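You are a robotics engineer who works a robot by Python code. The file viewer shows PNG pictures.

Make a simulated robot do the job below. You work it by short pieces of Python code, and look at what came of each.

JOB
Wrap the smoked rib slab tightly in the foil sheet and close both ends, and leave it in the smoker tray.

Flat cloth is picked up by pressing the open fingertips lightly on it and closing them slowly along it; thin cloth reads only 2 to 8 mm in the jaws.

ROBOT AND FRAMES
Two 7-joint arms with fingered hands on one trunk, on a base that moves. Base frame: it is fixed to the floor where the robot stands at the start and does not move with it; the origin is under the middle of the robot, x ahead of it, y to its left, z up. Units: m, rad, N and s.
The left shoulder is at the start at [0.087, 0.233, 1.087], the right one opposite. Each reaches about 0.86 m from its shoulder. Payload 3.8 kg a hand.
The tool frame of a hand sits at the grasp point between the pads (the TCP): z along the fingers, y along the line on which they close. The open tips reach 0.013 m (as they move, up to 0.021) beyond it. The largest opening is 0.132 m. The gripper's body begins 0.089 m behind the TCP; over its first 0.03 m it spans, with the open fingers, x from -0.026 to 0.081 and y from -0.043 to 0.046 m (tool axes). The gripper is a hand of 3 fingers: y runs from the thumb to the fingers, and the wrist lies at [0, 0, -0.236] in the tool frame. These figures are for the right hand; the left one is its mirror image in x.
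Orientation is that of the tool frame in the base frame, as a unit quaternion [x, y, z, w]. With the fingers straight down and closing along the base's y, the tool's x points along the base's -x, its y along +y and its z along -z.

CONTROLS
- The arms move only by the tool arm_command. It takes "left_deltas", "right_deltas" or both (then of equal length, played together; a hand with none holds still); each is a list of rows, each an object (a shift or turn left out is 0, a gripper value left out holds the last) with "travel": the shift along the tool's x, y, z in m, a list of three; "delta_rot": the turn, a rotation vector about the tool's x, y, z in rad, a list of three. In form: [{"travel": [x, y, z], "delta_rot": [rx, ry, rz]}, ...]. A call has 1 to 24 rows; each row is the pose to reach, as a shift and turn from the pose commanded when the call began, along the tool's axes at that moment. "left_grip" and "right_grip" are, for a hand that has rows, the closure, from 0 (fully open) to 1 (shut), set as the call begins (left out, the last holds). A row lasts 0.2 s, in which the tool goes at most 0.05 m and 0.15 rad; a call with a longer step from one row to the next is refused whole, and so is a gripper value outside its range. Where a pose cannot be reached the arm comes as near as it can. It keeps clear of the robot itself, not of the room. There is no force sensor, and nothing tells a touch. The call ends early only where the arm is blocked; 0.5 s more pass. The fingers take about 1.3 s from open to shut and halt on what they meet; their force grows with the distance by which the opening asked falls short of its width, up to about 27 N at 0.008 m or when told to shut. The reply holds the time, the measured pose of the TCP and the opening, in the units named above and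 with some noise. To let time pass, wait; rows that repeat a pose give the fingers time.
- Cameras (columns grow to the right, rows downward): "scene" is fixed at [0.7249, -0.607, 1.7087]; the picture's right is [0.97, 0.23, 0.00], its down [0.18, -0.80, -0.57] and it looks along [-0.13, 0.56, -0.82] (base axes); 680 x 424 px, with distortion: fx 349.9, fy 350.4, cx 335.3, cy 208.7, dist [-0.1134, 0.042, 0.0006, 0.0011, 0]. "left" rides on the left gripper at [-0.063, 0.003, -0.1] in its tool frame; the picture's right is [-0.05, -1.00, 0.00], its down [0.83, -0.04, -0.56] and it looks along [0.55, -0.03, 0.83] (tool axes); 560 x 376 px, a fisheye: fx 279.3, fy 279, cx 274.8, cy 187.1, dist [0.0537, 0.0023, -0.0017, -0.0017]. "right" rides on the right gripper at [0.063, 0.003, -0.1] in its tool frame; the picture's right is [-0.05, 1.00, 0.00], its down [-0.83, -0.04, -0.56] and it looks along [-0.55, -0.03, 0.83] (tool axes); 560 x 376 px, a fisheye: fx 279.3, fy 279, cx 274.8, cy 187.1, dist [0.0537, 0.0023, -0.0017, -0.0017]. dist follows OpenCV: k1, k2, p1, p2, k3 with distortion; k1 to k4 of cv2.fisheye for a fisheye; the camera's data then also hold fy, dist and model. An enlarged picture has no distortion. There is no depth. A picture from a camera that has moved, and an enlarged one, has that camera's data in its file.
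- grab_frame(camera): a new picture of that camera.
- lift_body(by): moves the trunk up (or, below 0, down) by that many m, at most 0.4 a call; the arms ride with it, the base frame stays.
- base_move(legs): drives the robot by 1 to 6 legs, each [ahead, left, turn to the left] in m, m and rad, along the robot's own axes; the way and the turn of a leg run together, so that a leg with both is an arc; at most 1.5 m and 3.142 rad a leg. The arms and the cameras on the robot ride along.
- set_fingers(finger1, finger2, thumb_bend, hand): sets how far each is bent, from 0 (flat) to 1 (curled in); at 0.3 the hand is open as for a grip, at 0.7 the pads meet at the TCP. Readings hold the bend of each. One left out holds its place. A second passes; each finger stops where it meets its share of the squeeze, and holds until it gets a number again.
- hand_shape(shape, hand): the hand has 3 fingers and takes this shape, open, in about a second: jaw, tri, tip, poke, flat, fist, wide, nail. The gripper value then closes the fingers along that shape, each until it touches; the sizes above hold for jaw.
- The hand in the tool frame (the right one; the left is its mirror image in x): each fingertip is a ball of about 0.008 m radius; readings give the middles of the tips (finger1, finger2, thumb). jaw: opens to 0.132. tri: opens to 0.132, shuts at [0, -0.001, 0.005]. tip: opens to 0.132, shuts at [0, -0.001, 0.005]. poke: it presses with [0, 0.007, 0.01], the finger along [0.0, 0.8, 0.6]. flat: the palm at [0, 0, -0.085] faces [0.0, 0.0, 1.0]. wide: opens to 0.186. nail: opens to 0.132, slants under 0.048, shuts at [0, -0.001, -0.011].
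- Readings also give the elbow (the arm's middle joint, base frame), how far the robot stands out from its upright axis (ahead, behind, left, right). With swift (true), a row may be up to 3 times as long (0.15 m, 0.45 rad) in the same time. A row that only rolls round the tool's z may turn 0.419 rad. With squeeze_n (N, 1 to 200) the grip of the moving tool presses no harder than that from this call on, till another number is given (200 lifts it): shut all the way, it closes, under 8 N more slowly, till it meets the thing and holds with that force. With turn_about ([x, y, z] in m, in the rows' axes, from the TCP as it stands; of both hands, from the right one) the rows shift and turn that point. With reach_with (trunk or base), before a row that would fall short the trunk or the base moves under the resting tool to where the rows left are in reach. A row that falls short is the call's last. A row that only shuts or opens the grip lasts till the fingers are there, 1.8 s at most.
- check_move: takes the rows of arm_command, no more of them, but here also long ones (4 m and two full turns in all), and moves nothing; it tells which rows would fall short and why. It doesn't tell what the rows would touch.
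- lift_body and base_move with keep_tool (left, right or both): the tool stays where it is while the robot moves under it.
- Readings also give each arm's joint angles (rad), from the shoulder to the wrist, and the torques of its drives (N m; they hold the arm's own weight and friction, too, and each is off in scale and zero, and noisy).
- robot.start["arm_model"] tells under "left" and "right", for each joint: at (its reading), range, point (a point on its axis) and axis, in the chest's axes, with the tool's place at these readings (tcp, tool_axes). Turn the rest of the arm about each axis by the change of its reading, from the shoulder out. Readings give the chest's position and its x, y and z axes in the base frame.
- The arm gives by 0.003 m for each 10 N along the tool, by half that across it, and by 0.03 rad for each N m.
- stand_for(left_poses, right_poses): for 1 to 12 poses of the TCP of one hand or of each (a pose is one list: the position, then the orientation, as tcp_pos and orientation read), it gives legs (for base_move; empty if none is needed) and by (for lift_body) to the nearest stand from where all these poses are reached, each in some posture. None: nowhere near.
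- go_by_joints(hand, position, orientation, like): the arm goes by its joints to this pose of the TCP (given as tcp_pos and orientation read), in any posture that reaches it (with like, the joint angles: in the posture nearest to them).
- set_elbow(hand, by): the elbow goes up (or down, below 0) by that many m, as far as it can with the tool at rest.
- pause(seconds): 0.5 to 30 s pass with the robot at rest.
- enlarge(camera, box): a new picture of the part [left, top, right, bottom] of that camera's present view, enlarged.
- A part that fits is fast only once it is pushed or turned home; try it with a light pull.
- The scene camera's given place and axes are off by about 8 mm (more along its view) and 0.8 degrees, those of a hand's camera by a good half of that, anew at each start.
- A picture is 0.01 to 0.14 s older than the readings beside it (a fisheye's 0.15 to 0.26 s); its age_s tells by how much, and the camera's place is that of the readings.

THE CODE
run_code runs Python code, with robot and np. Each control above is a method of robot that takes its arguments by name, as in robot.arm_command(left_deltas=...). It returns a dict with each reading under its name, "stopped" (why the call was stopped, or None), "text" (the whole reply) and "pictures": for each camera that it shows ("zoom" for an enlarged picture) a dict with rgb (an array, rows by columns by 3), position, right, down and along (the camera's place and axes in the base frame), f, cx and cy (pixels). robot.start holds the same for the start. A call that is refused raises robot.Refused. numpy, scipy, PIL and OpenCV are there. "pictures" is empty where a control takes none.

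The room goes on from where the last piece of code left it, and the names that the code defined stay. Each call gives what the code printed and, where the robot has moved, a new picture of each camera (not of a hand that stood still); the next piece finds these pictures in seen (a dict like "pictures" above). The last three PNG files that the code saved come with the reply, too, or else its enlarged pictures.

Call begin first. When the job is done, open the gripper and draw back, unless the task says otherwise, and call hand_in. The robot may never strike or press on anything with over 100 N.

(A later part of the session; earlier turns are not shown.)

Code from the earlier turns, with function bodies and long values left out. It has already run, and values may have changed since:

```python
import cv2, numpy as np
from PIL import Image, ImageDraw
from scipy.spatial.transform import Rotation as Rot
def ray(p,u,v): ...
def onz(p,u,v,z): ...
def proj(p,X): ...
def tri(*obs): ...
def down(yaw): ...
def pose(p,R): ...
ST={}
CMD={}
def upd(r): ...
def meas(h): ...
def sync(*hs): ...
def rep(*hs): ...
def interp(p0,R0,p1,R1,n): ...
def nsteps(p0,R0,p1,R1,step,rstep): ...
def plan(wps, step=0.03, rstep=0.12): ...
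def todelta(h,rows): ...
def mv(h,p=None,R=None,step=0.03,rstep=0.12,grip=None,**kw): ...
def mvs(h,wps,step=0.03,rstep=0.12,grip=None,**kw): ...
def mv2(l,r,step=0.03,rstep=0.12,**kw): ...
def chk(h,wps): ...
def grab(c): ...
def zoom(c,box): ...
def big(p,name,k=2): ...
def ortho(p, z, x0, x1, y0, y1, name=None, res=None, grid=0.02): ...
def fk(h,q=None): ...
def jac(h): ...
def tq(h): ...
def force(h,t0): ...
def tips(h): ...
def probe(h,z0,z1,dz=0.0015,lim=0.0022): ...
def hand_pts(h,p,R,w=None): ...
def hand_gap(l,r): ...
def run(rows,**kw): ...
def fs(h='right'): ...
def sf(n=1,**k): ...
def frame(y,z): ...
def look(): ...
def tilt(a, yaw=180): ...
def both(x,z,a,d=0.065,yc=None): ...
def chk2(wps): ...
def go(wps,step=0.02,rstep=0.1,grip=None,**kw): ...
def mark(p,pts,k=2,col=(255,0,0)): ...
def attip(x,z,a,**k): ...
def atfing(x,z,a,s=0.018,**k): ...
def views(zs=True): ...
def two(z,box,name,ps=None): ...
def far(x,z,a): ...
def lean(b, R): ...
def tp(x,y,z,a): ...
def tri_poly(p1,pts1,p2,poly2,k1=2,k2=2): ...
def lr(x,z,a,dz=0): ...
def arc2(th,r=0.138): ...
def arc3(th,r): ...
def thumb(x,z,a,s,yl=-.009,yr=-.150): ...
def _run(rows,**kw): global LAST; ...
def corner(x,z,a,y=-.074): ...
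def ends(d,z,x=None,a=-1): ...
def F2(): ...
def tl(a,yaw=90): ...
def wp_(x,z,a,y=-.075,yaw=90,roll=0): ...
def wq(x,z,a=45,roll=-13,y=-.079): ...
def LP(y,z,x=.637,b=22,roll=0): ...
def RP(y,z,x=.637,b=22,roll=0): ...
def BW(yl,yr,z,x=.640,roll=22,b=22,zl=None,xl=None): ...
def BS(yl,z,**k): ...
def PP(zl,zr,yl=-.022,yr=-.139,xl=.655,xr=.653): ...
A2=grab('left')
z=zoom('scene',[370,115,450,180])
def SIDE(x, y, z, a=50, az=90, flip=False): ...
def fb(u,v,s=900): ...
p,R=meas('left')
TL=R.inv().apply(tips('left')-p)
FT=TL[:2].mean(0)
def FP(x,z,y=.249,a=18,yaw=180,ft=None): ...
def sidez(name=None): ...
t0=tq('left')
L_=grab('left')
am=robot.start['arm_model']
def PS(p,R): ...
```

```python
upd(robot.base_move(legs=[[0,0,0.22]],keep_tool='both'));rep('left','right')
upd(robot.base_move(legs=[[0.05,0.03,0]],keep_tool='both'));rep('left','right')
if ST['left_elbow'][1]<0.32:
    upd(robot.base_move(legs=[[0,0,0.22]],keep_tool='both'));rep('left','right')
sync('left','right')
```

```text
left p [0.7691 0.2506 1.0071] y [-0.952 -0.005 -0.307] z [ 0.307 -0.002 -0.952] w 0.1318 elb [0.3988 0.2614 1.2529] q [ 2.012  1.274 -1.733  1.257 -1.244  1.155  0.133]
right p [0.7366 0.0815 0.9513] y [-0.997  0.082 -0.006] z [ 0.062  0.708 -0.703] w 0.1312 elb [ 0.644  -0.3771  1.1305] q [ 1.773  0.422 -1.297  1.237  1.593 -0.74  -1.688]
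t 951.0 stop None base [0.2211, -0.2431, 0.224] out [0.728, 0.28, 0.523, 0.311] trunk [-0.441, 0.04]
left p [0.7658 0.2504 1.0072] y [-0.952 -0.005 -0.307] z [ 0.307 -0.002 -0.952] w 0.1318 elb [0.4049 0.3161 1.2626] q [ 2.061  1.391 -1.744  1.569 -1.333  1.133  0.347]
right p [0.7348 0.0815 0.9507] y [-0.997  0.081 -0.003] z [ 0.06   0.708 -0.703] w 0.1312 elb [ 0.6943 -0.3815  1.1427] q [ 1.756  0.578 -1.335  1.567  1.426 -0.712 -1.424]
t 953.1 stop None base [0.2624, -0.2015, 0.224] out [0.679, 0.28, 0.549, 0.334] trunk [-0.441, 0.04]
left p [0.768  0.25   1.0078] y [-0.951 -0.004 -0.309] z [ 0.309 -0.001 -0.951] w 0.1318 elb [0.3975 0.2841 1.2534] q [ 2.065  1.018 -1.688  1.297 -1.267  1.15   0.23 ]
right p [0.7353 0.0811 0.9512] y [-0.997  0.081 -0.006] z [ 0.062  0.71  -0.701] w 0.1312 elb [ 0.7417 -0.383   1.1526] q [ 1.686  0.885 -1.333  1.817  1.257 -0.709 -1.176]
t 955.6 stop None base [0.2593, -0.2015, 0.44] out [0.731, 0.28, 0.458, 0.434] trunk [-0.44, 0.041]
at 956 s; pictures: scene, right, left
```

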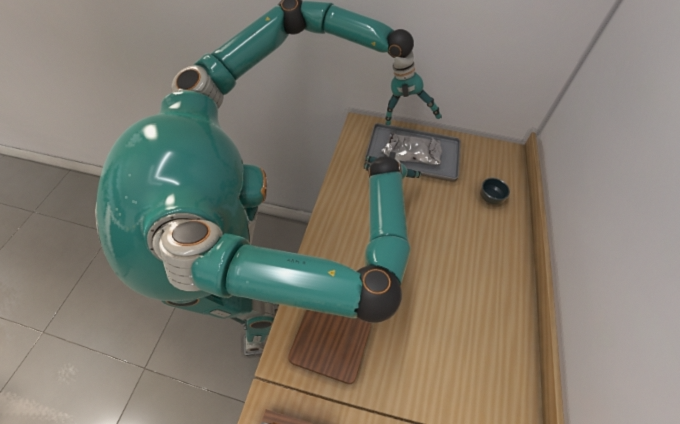

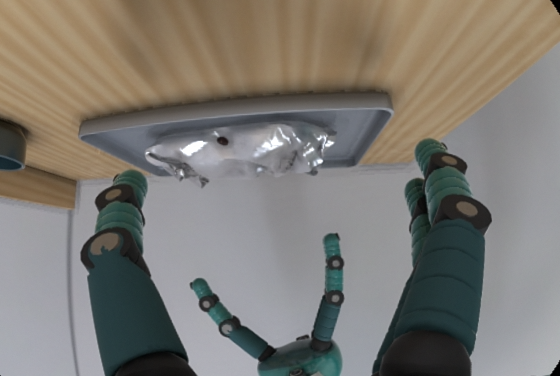

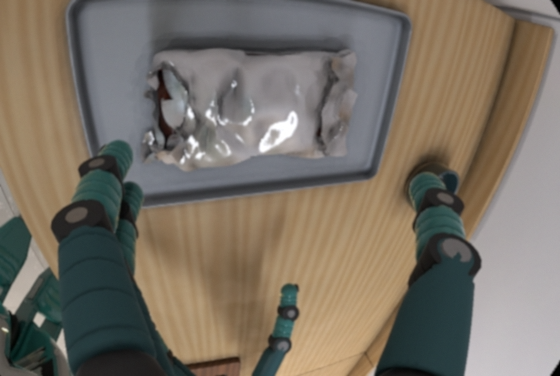

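```python
chk('left',[([.79,.247,1.0],tilt(12,135)),([.797,.247,.97],tilt(8,90)),([.797,.247,.885],tilt(8,90))])
for w in [([.79,.247,1.0],tilt(12,135)),([.797,.247,1.0],tilt(8,90))]:
    mv('left',*w,step=0.025,grip=0.12);print(np.round(ST['left_elbow'],3))
rep('left')
Lz=zoom('left',[170,0,370,220])
ortho(Lz,0.885,0.66,0.90,0.17,0.33,'a.png')
def RO(a,b,roll=0):
    return lean(-b,tilt(a,90))*Rot.from_rotvec([0,0,np.radians(roll)])
TR=np.array([[0.0124,0.0117,0.0047],[-0.0121,0.0132,0.005],[0.0003,-0.0138,0.0039]])
for a_,b_,r_ in ((25,18,0),(25,18,-20),(25,18,-30),(15,20,-22)):
    R=RO(a_,b_,r_);print(a_,b_,r_,R.apply(TR-[0,0,.005]).round(4).tolist(),'cam',R.apply([.063,0,-.105]).round(3),'thumb knuckle',R.apply([0,-.05,-.045]).round(3))
    chk('right',[([.68,.15,.98],RO(30,30,-20)),(np.array([.675,.25,.885])-R.apply([0,0,.005]),R),(np.array([.74,.25,.91])-R.apply([0,0,.005]),R)])
```

```text
every row is in reach
left fingertips at the last pose, as now bent (base frame): [[0.809, 0.32, 0.881], [0.785, 0.32, 0.878], [0.797, 0.171, 0.88]]
[0.442 0.253 1.235]
[0.465 0.231 1.223]
left p [0.795  0.2479 1.0012] y [ 0.006  1.    -0.004] z [ 0.14  -0.004 -0.99 ] w 0.1144 elb [0.4648 0.2309 1.2226] q [ 1.991  0.744 -1.541  0.82  -1.288  1.442 -1.534]
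t 959.3 stop None base [0.2593, -0.2015, 0.44] out [0.743, 0.28, 0.378, 0.434] trunk [-0.44, 0.041]
25 18 0 [[-0.0114, 0.0127, -0.0011], [0.011, 0.011, 0.0089], [-0.0007, -0.0134, -0.0034]] cam [-0.101 -0.021  0.065] thumb knuckle [-0.019 -0.06   0.023]
every row is in reach
right fingertips at the last pose, as now bent (base frame): [[0.729, 0.322, 0.929], [0.752, 0.319, 0.938], [0.74, 0.178, 0.889]]
25 18 -20 [[-0.0143, 0.0084, -0.0039], [0.0062, 0.0148, 0.0079], [0.0036, -0.0133, -0.0013]] cam [-0.098 -0.042  0.06 ] thumb knuckle [-0.004 -0.06   0.031]
every row is in reach
right fingertips at the last pose, as now bent (base frame): [[0.707, 0.317, 0.916], [0.728, 0.322, 0.927], [0.763, 0.179, 0.9]]
25 18 -30 [[-0.0152, 0.0058, -0.0052], [0.0035, 0.0161, 0.007], [0.0056, -0.0127, -0.0001]] cam [-0.094 -0.052  0.059] thumb knuckle [ 0.004 -0.057  0.035]
every row is in reach
right fingertips at the last pose, as now bent (base frame): [[0.697, 0.311, 0.91], [0.717, 0.32, 0.921], [0.774, 0.183, 0.907]]
15 20 -22 [[-0.0154, 0.0071, -0.0015], [0.0061, 0.0152, 0.0073], [0.0044, -0.0129, -0.0022]] cam [-0.084 -0.052  0.073] thumb knuckle [ 0.006 -0.06   0.03 ]
every row is in reach
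right fingertips at the last pose, as now bent (base frame): [[0.703, 0.314, 0.923], [0.725, 0.32, 0.931], [0.767, 0.182, 0.895]]
at 959 s; pictures: scene, left, a.png
```

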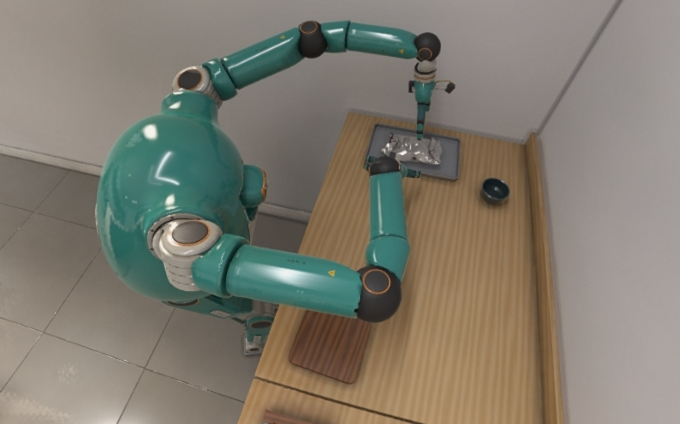

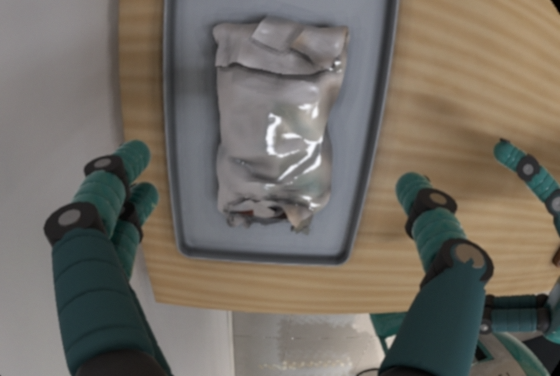

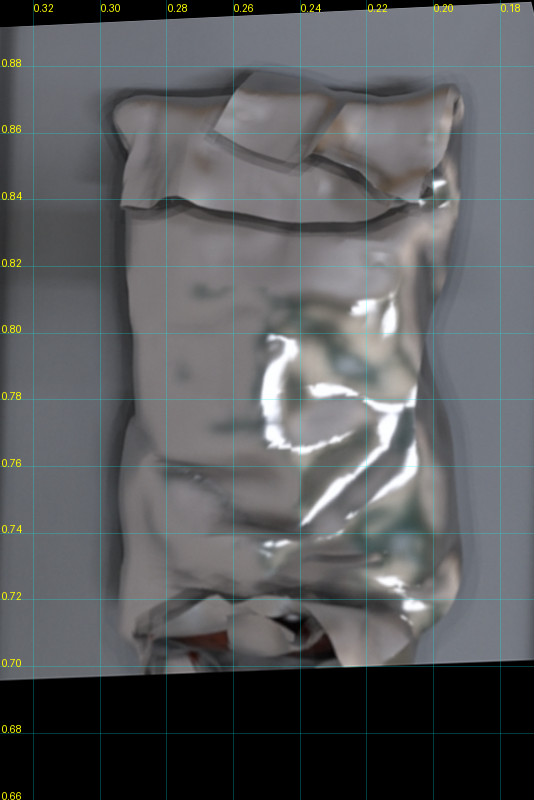

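```python
GL=tilt(6,90)
mv('left',[.798,.248,.92],GL,step=0.02,grip=0.16)
mv('left',[.798,.248,.886],GL,step=0.008)
print(tips('left'))
mv('left',[.798,.248,.886],GL,grip=0.27,squeeze_n=5)
mv('left',[.798,.248,.886],GL,grip=1.0,squeeze_n=5)
def RQ(x,z,y=.249,a=20,b=16,roll=-22):
    R=RO(a,b,roll);return (np.array([x,y,z])-R.apply([0,0,.005]),R)
mvs('right',[([.68,.10,.98],RO(25,35,-40)),RQ(.66,.95,y=.22)],step=0.025,grip=0.92,squeeze_n=10)
mvs('right',[RQ(.668,.915)],step=0.015)
rep('left','right');print(tips('right'))
L_,R_=views();z=zoom('scene',[360,105,460,185]); big(z,'s.png',1)
```

```text
[[0.81   0.3101 0.8808]
 [0.7858 0.3101 0.8785]
 [0.7984 0.1838 0.88  ]]
STOPPED None ['right hand out of reach, approached as far as the arm can: row 2 (row 2: the arm would meet the other arm; short by 0.005 m and 0.0 rad)']
Traceback (most recent call last):
  File "code135", line 10, in <module>
    mvs('right',[RQ(.668,.915)],step=0.015)
    ~~~^^^^^^^^^^^^^^^^^^^^^^^^^^^^^^^^^^^^
  File "code6", line 41, in mvs
    return run(plan([{h:w} for w in wps],step,rstep),**kw)
  File "code16", line 22, in run
    if not ok: raise Exception('stopped')
               ^^^^^^^^^^^^^^^^^^^^^^^^^^
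Exception: stopped
at 969 s; pictures: scene, right, left
```

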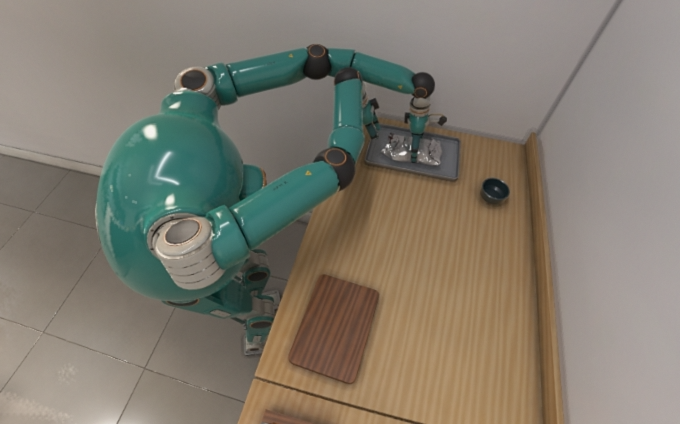

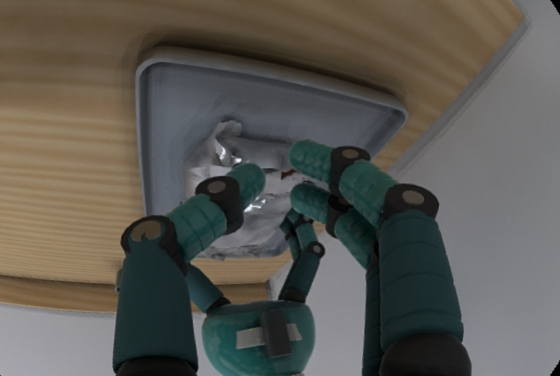

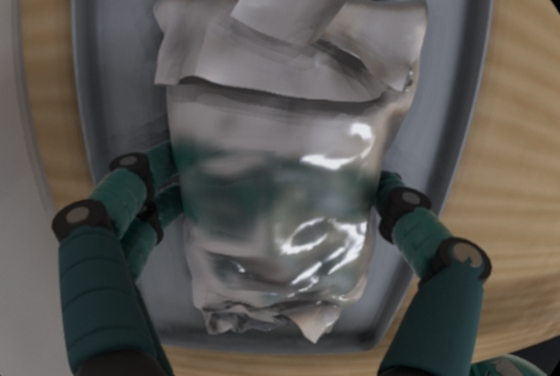

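```python
sync('right');rep('left','right')
def RQ(x,z,y=.249,a=25,b=30,roll=-25):
    R=RO(a,b,roll);return (np.array([x,y,z])-R.apply([0,0,.005]),R)
R=RQ(0,0)[1];print(R.apply(TR-[0,0,.005]).round(4).tolist(),'cam',R.apply([.063,0,-.105]).round(3),'thumb knuckle',R.apply([0,-.05,-.045]).round(3))
chk('right',[RQ(.66,.93,y=.22),RQ(.672,.905),RQ(.685,.884),RQ(.72,.884),RQ(.72,.91),RQ(.75,.915),RQ(.75,.915,y=.275)])
```

```text
left p [0.7976 0.2474 0.8852] y [ 0.004  1.    -0.006] z [ 0.106 -0.006 -0.994] w 0.0798 elb [0.4765 0.2265 1.1614] q [ 1.822  0.654 -1.562  0.761 -1.333  1.302 -1.553]
right p [0.661  0.2295 0.9428] y [-0.349  0.927  0.134] z [ 0.339  0.259 -0.905] w 0.0093 elb [ 0.6113 -0.1298  1.1445] q [ 1.913 -0.002 -1.18   0.948  1.061 -1.438 -0.11 ]
t 968.7 stop None base [0.2593, -0.2015, 0.44] out [0.75, 0.28, 0.367, 0.318] trunk [-0.44, 0.041]
[[-0.0148, 0.0079, -0.003], [0.0049, 0.0137, 0.0105], [0.0046, -0.0126, -0.0034]] cam [-0.096 -0.059  0.048] thumb knuckle [ 0.    -0.064  0.02 ]
every row is in reach
right fingertips at the last pose, as now bent (base frame): [[0.736, 0.284, 0.912], [0.755, 0.289, 0.925], [0.756, 0.262, 0.91]]
at 972 s; pictures: scene
```

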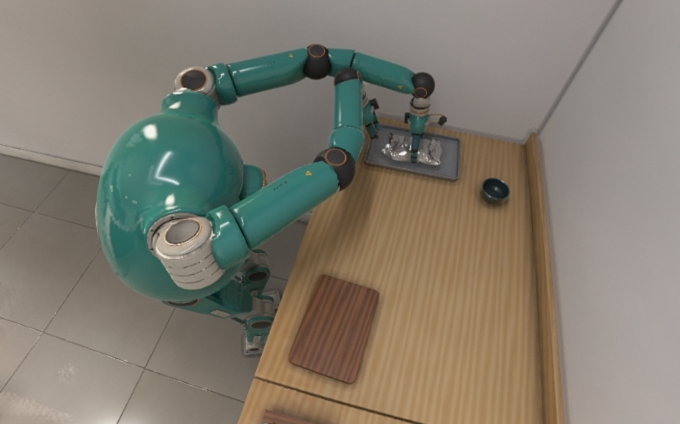

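```python
mvs('right',[RQ(.66,.93,y=.23),RQ(.672,.905),RQ(.682,.882)],step=0.01)
mv('right',*RQ(.686,.881),step=0.004)
T0={h:tq(h) for h in('left','right')}
P0=grab('left');big(P0,'a.png')
for x in (.691,.695,.699,.703):
    mv('right',*RQ(x,.881),step=0.004);F=F2();print(x,F,tips('right')[1:].round(4).tolist(),ST['left_grip_width'])
    if F[1][0]<-5: break
L_=grab('left');big(L_,'b.png');z=zoom('scene',[370,115,450,180]); big(z,'s.png',1)
```

```text
0.691 [array([-0.6, -0.4,  0.6]), array([-0.7,  0.6, -0.4])] [[0.6958, 0.2625, 0.8925], [0.6965, 0.2359, 0.8781]] 0.0796
0.695 [array([ 2.3,  0.3, -0.3]), array([-3.3,  0.9, -1.6])] [[0.698, 0.2636, 0.8914], [0.6983, 0.2369, 0.8778]] 0.0799
 err right [-0.0042 -0.0018 -0.0025] 0.002
0.699 [array([ 3.1,  0.5, -0.3]), array([-4.7,  1. , -1.4])] [[0.6995, 0.261, 0.8891], [0.6991, 0.2347, 0.8749]] 0.0799
 err right [-0.0042  0.0004 -0.0015] 0.003
0.703 [array([3.3, 0.5, 0.2]), array([-4.3,  0.8, -1.6])] [[0.7035, 0.2632, 0.89], [0.7034, 0.237, 0.8764]] 0.0799
at 981 s; pictures: scene, right, a.png, b.png, s.png
```

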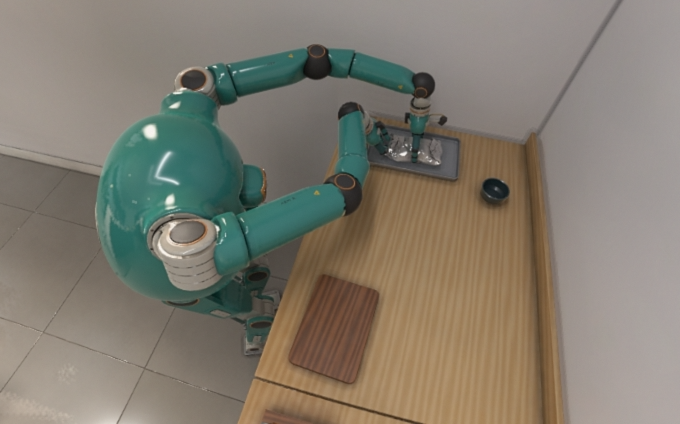

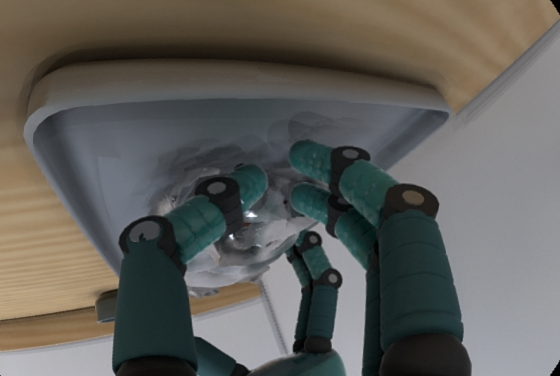

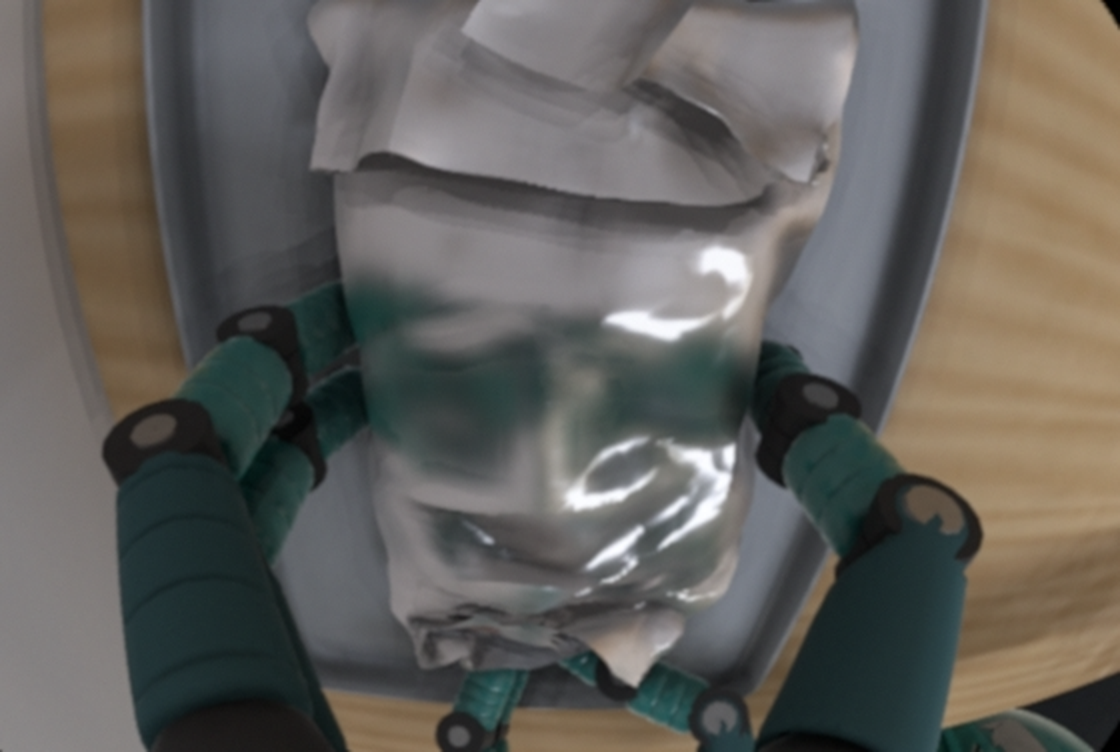

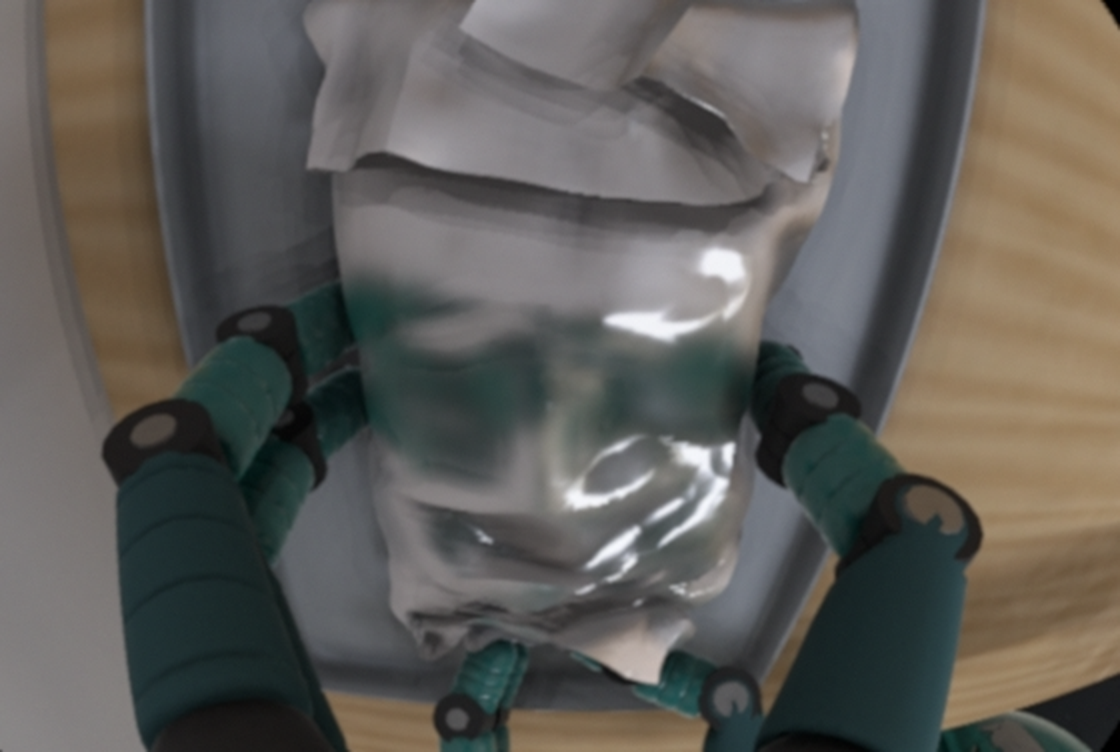

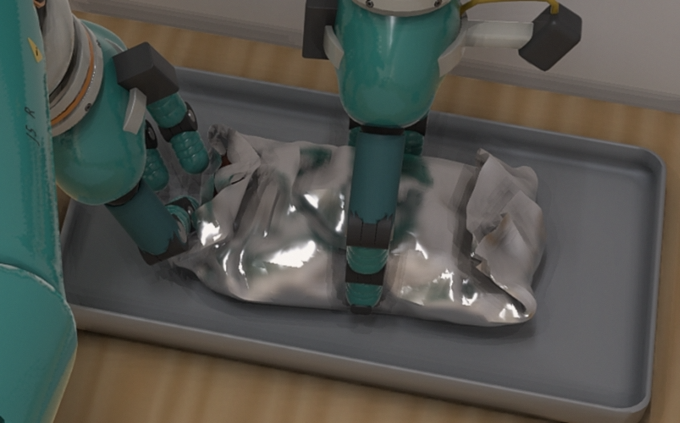

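```python
for x in (.706,.709,.712):
    mv('right',*RQ(x,.883),step=0.003);F=F2();print(x,F,tips('right')[1:].round(4).tolist(),ST['left_grip_width'])
    if F[1][0]<-6.5: break
print(meas('left')[0])
L_=grab('left');big(L_,'b.png');z=zoom('scene',[370,115,450,180]); big(z,'s.png',1)
```

```text
0.706 [array([ 4.1,  0.6, -0.3]), array([-5. ,  0.5, -2.8])] [[0.7079, 0.2637, 0.8924], [0.7088, 0.2364, 0.8776]] 0.0799
0.709 [array([4. , 0.6, 0.1]), array([-5. ,  1.6, -2.4])] [[0.7121, 0.2629, 0.8905], [0.7128, 0.236, 0.8762]] 0.0799
0.712 [array([3.4, 0.4, 0.5]), array([-4.3,  2.8, -3.1])] [[0.7141, 0.2631, 0.8915], [0.715, 0.2373, 0.8777]] 0.0799
[0.7991 0.2472 0.8864]
at 983 s; pictures: scene, right, b.png, s.png
```

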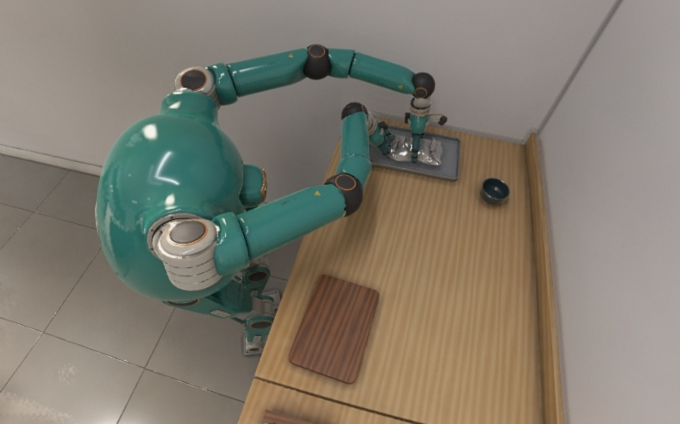

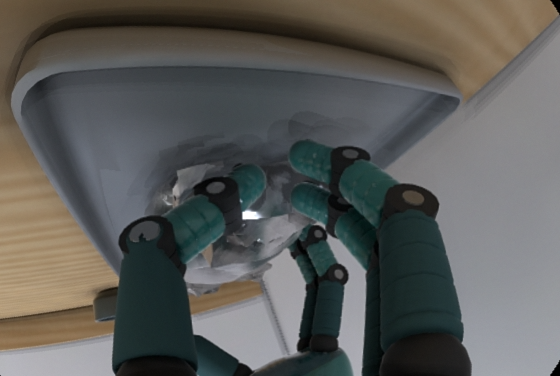

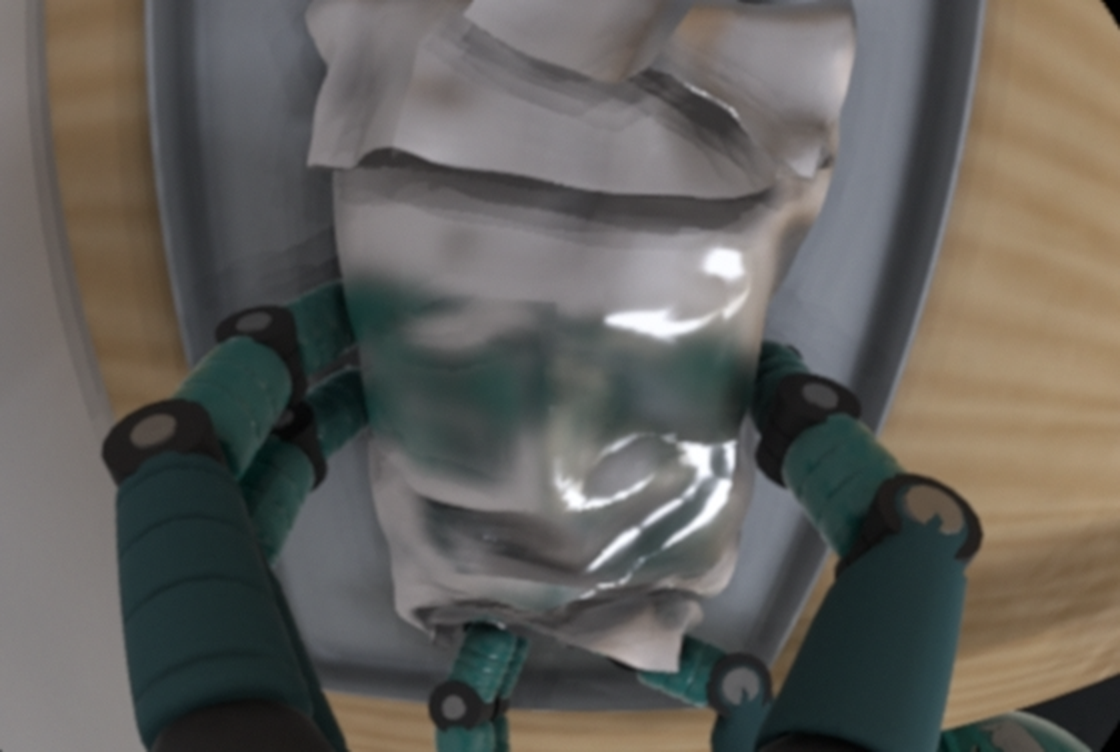

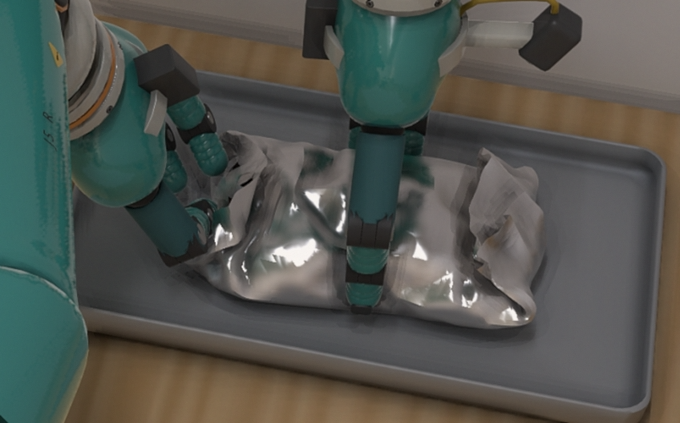

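```python
mvs('right',[RQ(.695,.884),RQ(.68,.895),RQ(.665,.925,y=.24)],step=0.008)
mv('right',*RQ(.665,.93,y=.225),step=0.01,grip=0.25)
upd(robot.pause(seconds=0.5))
R_=grab('right');uv=proj(R_,np.array([[.72,.25,.89]]))[0];print(uv)
B3=zoom('right',[uv[0]-75,uv[1]-60,uv[0]+75,uv[1]+60]); Image.fromarray(B3['rgb'][::-1,::-1]).resize((900,900),Image.LANCZOS).save('c.png')
L_=grab('left');big(L_,'b.png');z=zoom('scene',[370,115,450,180]); big(z,'s.png',1)
```

```text
[258.9006 157.8359]
at 987 s; pictures: scene, right, c.png, b.png, s.png
```

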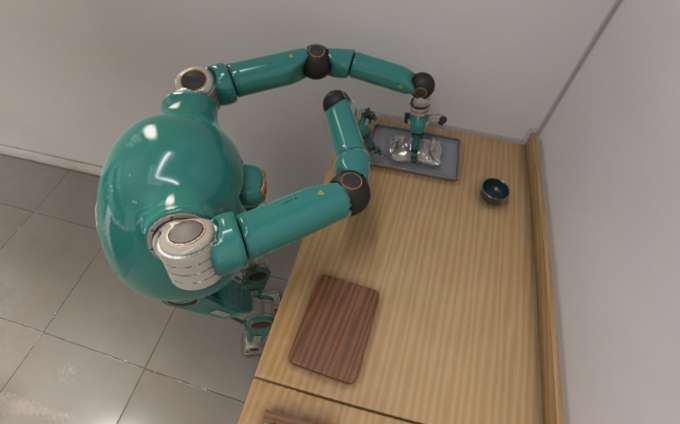

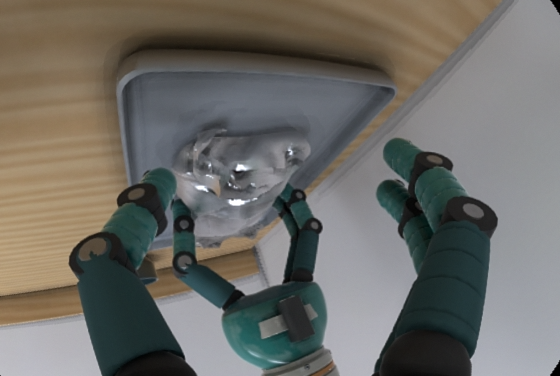

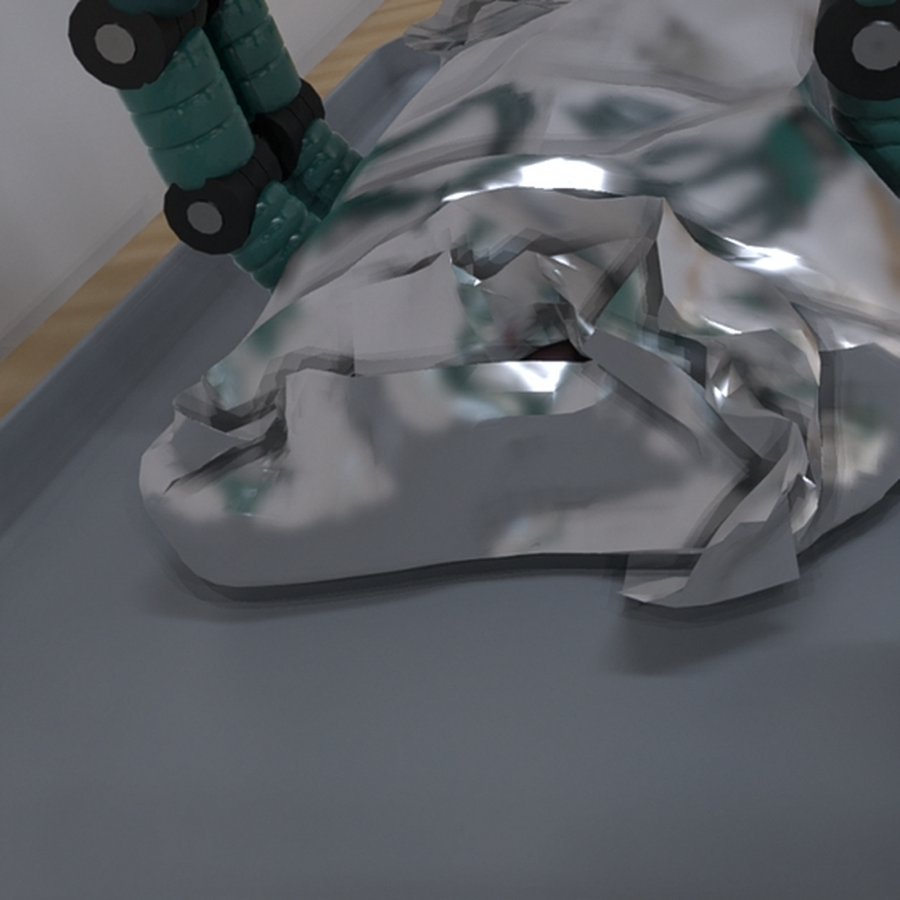

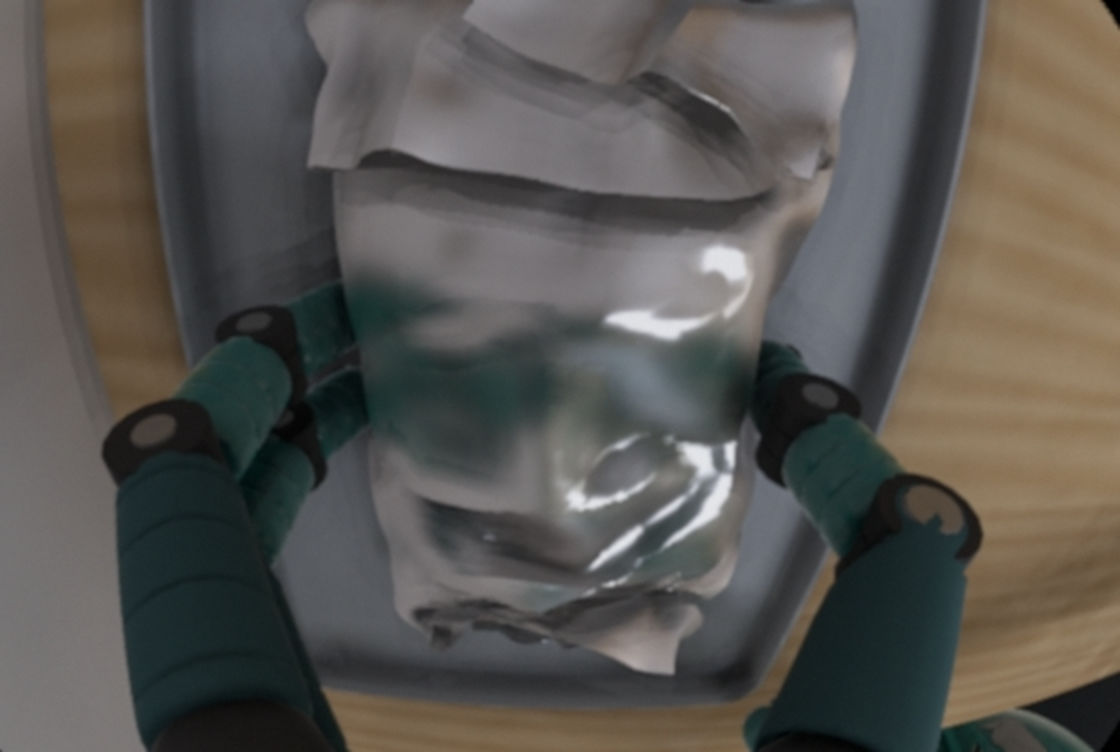

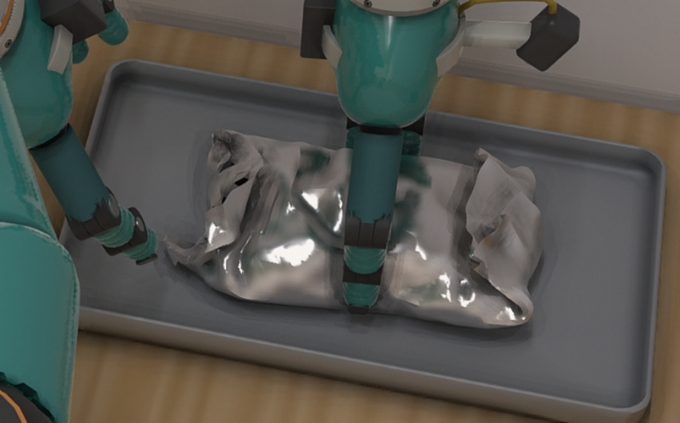

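```python
mv('right',*RQ(.70,.965,y=.225,a=15,b=32),step=0.012)
upd(robot.pause(seconds=0.5))
R_=grab('right');uv=proj(R_,np.array([[.72,.25,.89]]))[0];print(uv)
B4=zoom('right',[uv[0]-70,uv[1]-55,uv[0]+70,uv[1]+55]); Image.fromarray(B4['rgb'][::-1,::-1]).resize((900,900),Image.LANCZOS).save('c.png')
```

```text
[249.7308 105.9091]
at 990 s; pictures: scene, right, c.png
```

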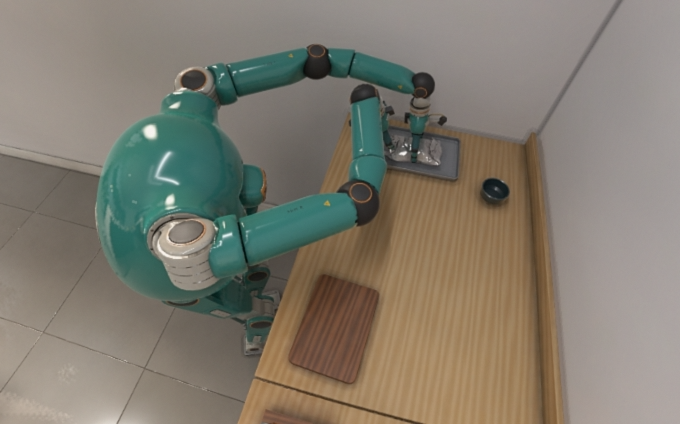

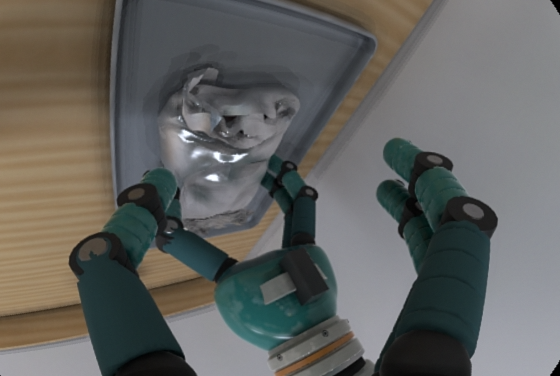

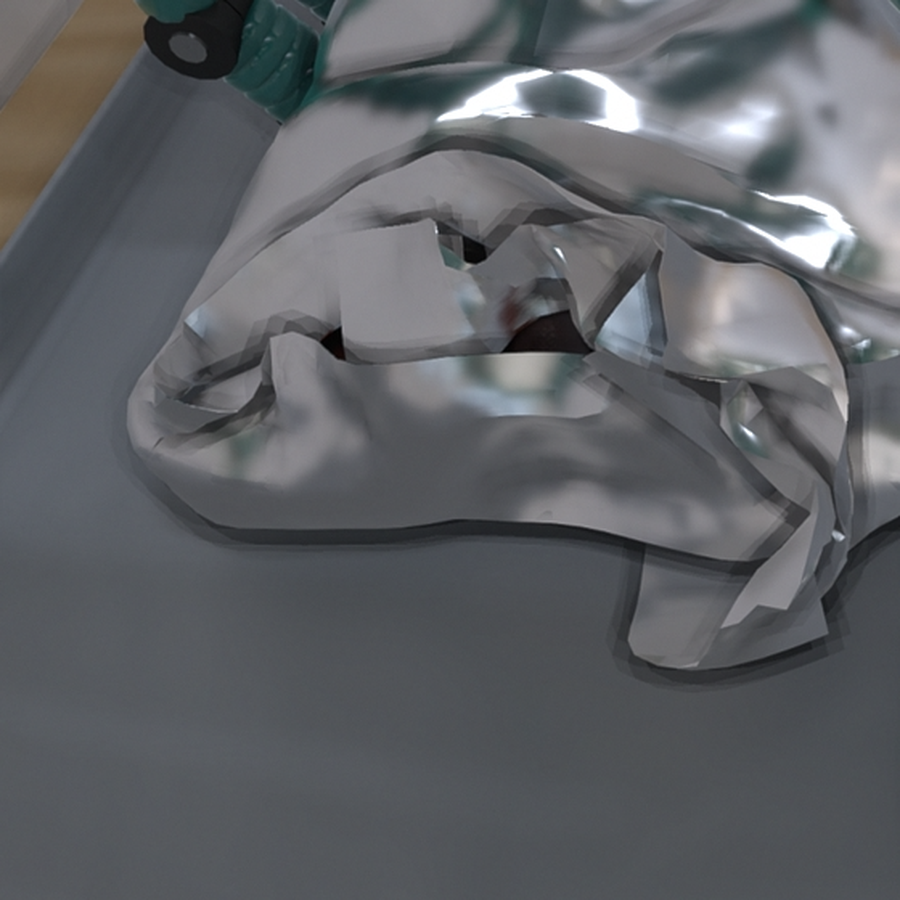

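```python
for n,a_,b_ in [('flap left corner',(287,372),(272,337)),('flap notch',(355,376),(345,362)),('flap right end',(592,362),(592,355)),('tongue TL',(352,290),(340,235)),('tongue TR',(452,250),(435,222)),('peak',(663,198),(662,228)),('ridge left',(445,205),(445,153)),('seam a',(622,594),(630,648)),('seam b',(798,578),(828,634)),('left ear',(175,402),(158,380)),('flap inner crease',(612,398),(606,400)),('fold corner',(765,470),(808,515))]:
    X,e=tri((B3,*fb(*a_)),(B4,*fb(*b_)));print(n,X.round(4),e)
for u,v in [(215,587),(400,570),(560,553),(700,548)]:
    print(onz(B3,*fb(u,v),.868).round(4))
```

```text
flap left corner [0.7226 0.2679 0.8992] [0.0003, 0.0003]
flap notch [0.7191 0.2568 0.8992] [0.0005, 0.0005]
flap right end [0.7246 0.2298 0.8943] [0.0001, 0.0001]
tongue TL [0.7345 0.2614 0.9036] [0.0005, 0.0005]
tongue TR [0.731  0.245  0.9086] [0.0, 0.0]
peak [0.724  0.2159 0.9136] [0.0001, 0.0001]
ridge left [0.7402 0.2471 0.9105] [0.001, 0.001]
seam a [0.701  0.2255 0.8786] [0.0, 0.0]
seam b [0.7071 0.208  0.8748] [0.0002, 0.0002]
left ear [0.7142 0.2794 0.9014] [0.0005, 0.0005]
flap inner crease [0.721  0.2278 0.8914] [0.0005, 0.0005]
fold corner [0.7139 0.2094 0.884 ] [0.0011, 0.0011]
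[0.7215 0.2916 0.868 ]
[0.7227 0.2633 0.868 ]
[0.724  0.2413 0.868 ]
[0.7231 0.2232 0.868 ]
at 990 s; pictures: none, as the robot has not moved
```

```python
mvs('right',[([.68,.15,.99],RO(25,35,-40)),SIDE(.70,.10,.965,45,75),SIDE(.715,.105,.935,45,85)],step=0.025,grip=0.0)
mv('left',CMD['left'][0],GL,grip=0.17,squeeze_n=10)
upd(robot.pause(seconds=0.5))
mv('left',[.798,.248,.94],GL,step=0.012)
def LQ(x,z,y=.249,yaw=112,a=0):
    R=tilt(a,yaw);return (np.array([x,y,z])-R.apply([0,0,.005]),R)
mv('left',*LQ(.775,.94),step=0.012,grip=0.9)
upd(robot.pause(seconds=1.0))
rep('left','right');print(tips('left'))
def sidez(name=None,c=(.75,.25,.89),w=95,h=60):
    R_=grab('right');uv=proj(R_,np.array([c]))[0]
    q=zoom('right',[max(0,uv[0]-w),max(0,uv[1]-h),uv[0]+w,uv[1]+h])
    if name: Image.fromarray(q['rgb'][::-1,::-1][90:470]).resize((1120,760),Image.LANCZOS).save(name)
    return q
S0=sidez('a.png')
L_=grab('left');big(L_,'b.png')
```

```text
left p [0.7745 0.2475 0.9444] y [-0.373  0.928 -0.001] z [-0.004 -0.003 -1.   ] w 0.0124 elb [0.4795 0.2226 1.1982] q [ 1.929  0.667 -1.618  0.737 -1.248  1.485 -1.185]
right p [0.7139 0.1042 0.9342] y [-0.996  0.086 -0.004] z [ 0.064  0.704 -0.707] w 0.1318 elb [ 0.7393 -0.3562  1.1496] q [ 1.71   0.796 -1.4    1.784  1.171 -0.689 -1.065]
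t 999.3 stop None base [0.2593, -0.2015, 0.44] out [0.744, 0.28, 0.362, 0.407] trunk [-0.44, 0.041]
[[0.7802 0.2648 0.9392]
 [0.7576 0.257  0.9402]
 [0.7808 0.2328 0.94  ]]
at 999 s; pictures: scene, right, left, a.png, b.png
```

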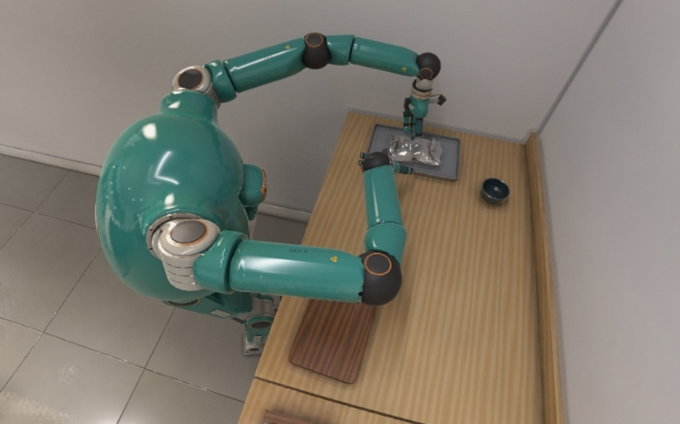

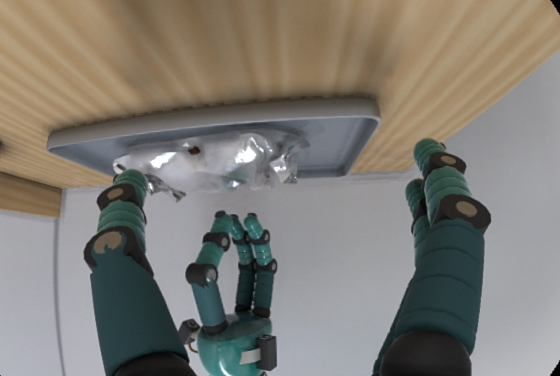

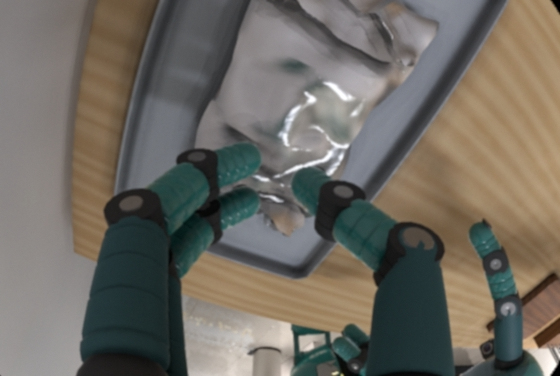

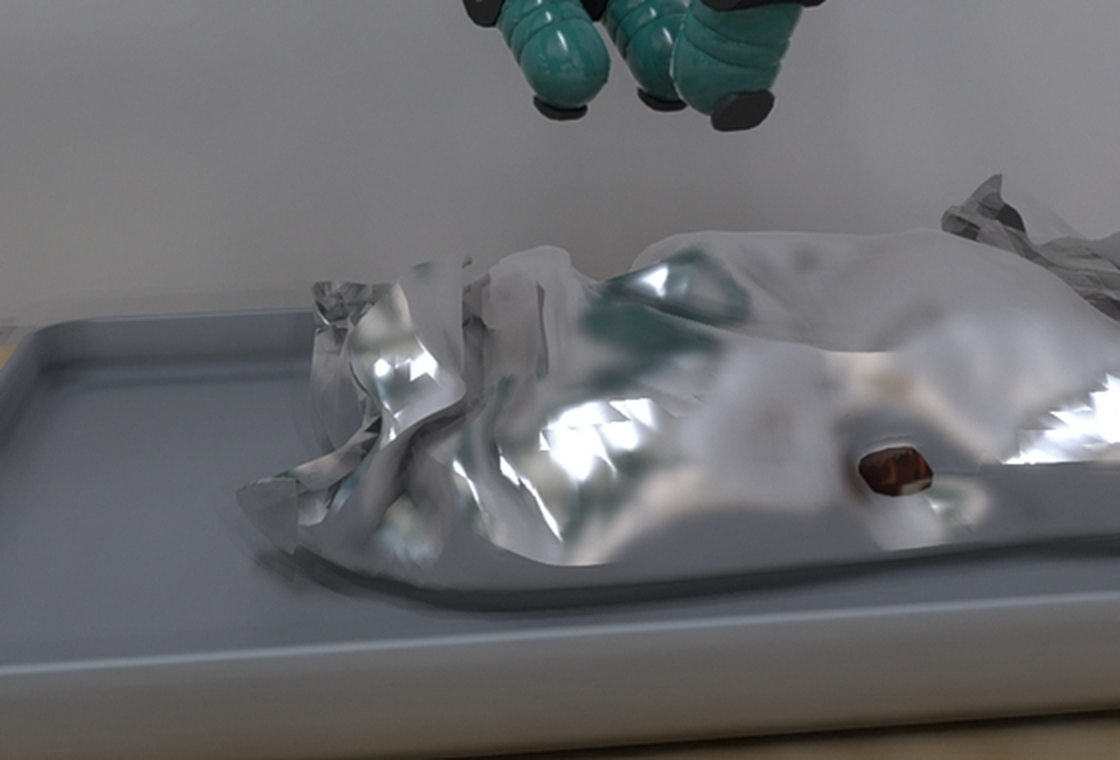

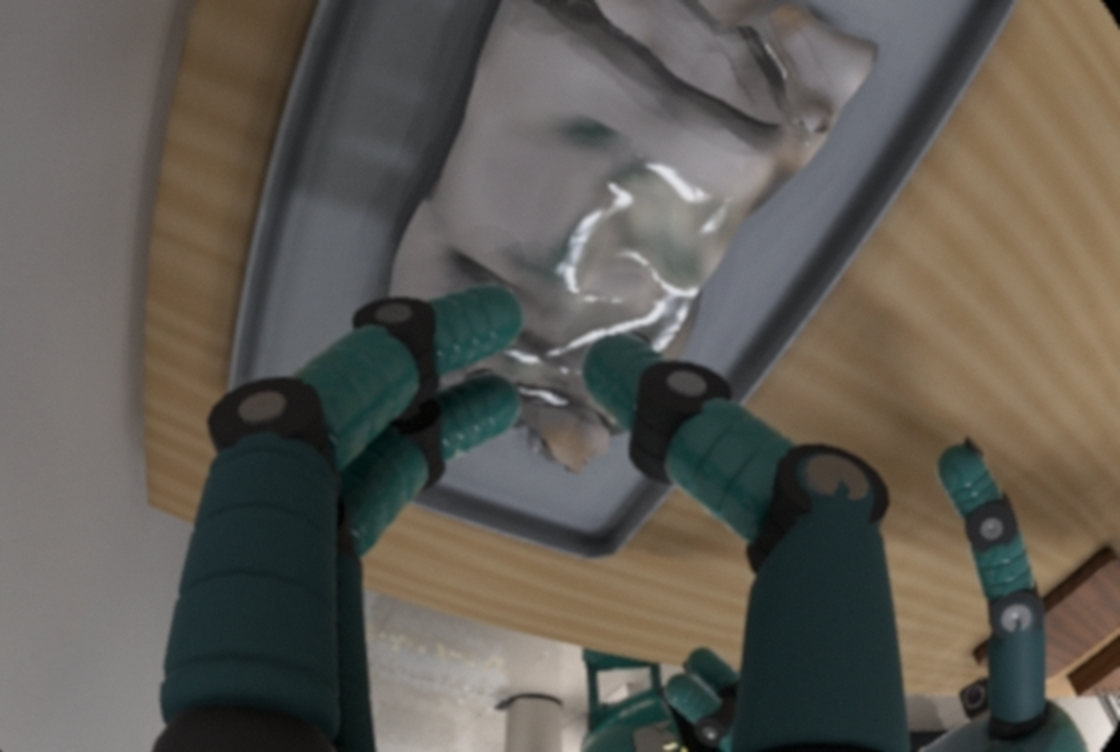

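```python
mv('left',*LQ(.80,.925),step=0.01)
mv('left',*LQ(.80,.916),step=0.004)
t0=tq('left')
for z in (.913,.910,.908,.906,.904,.902):
    mv('left',*LQ(.80,z),step=0.003);F=force('left',t0);print(z,F.round(1),tips('left')[:,2].round(4))
    if F[2]>2.5: break
S1=sidez('a.png')
```

```text
0.913 [ 0.1  0.5 -0.3] [0.9112 0.9122 0.912 ]
0.91 [-0.4  0.7 -0.9] [0.9088 0.9098 0.9095]
0.908 [-0.7  1.  -0.8] [0.9072 0.9083 0.908 ]
0.906 [-0.2  1.3 -0.2] [0.9045 0.9055 0.9053]
0.904 [0.3 0.8 0.1] [0.9043 0.9053 0.9051]
0.902 [0.  0.5 3.9] [0.9039 0.9048 0.9051]
at 1005 s; pictures: scene, left, a.png
```

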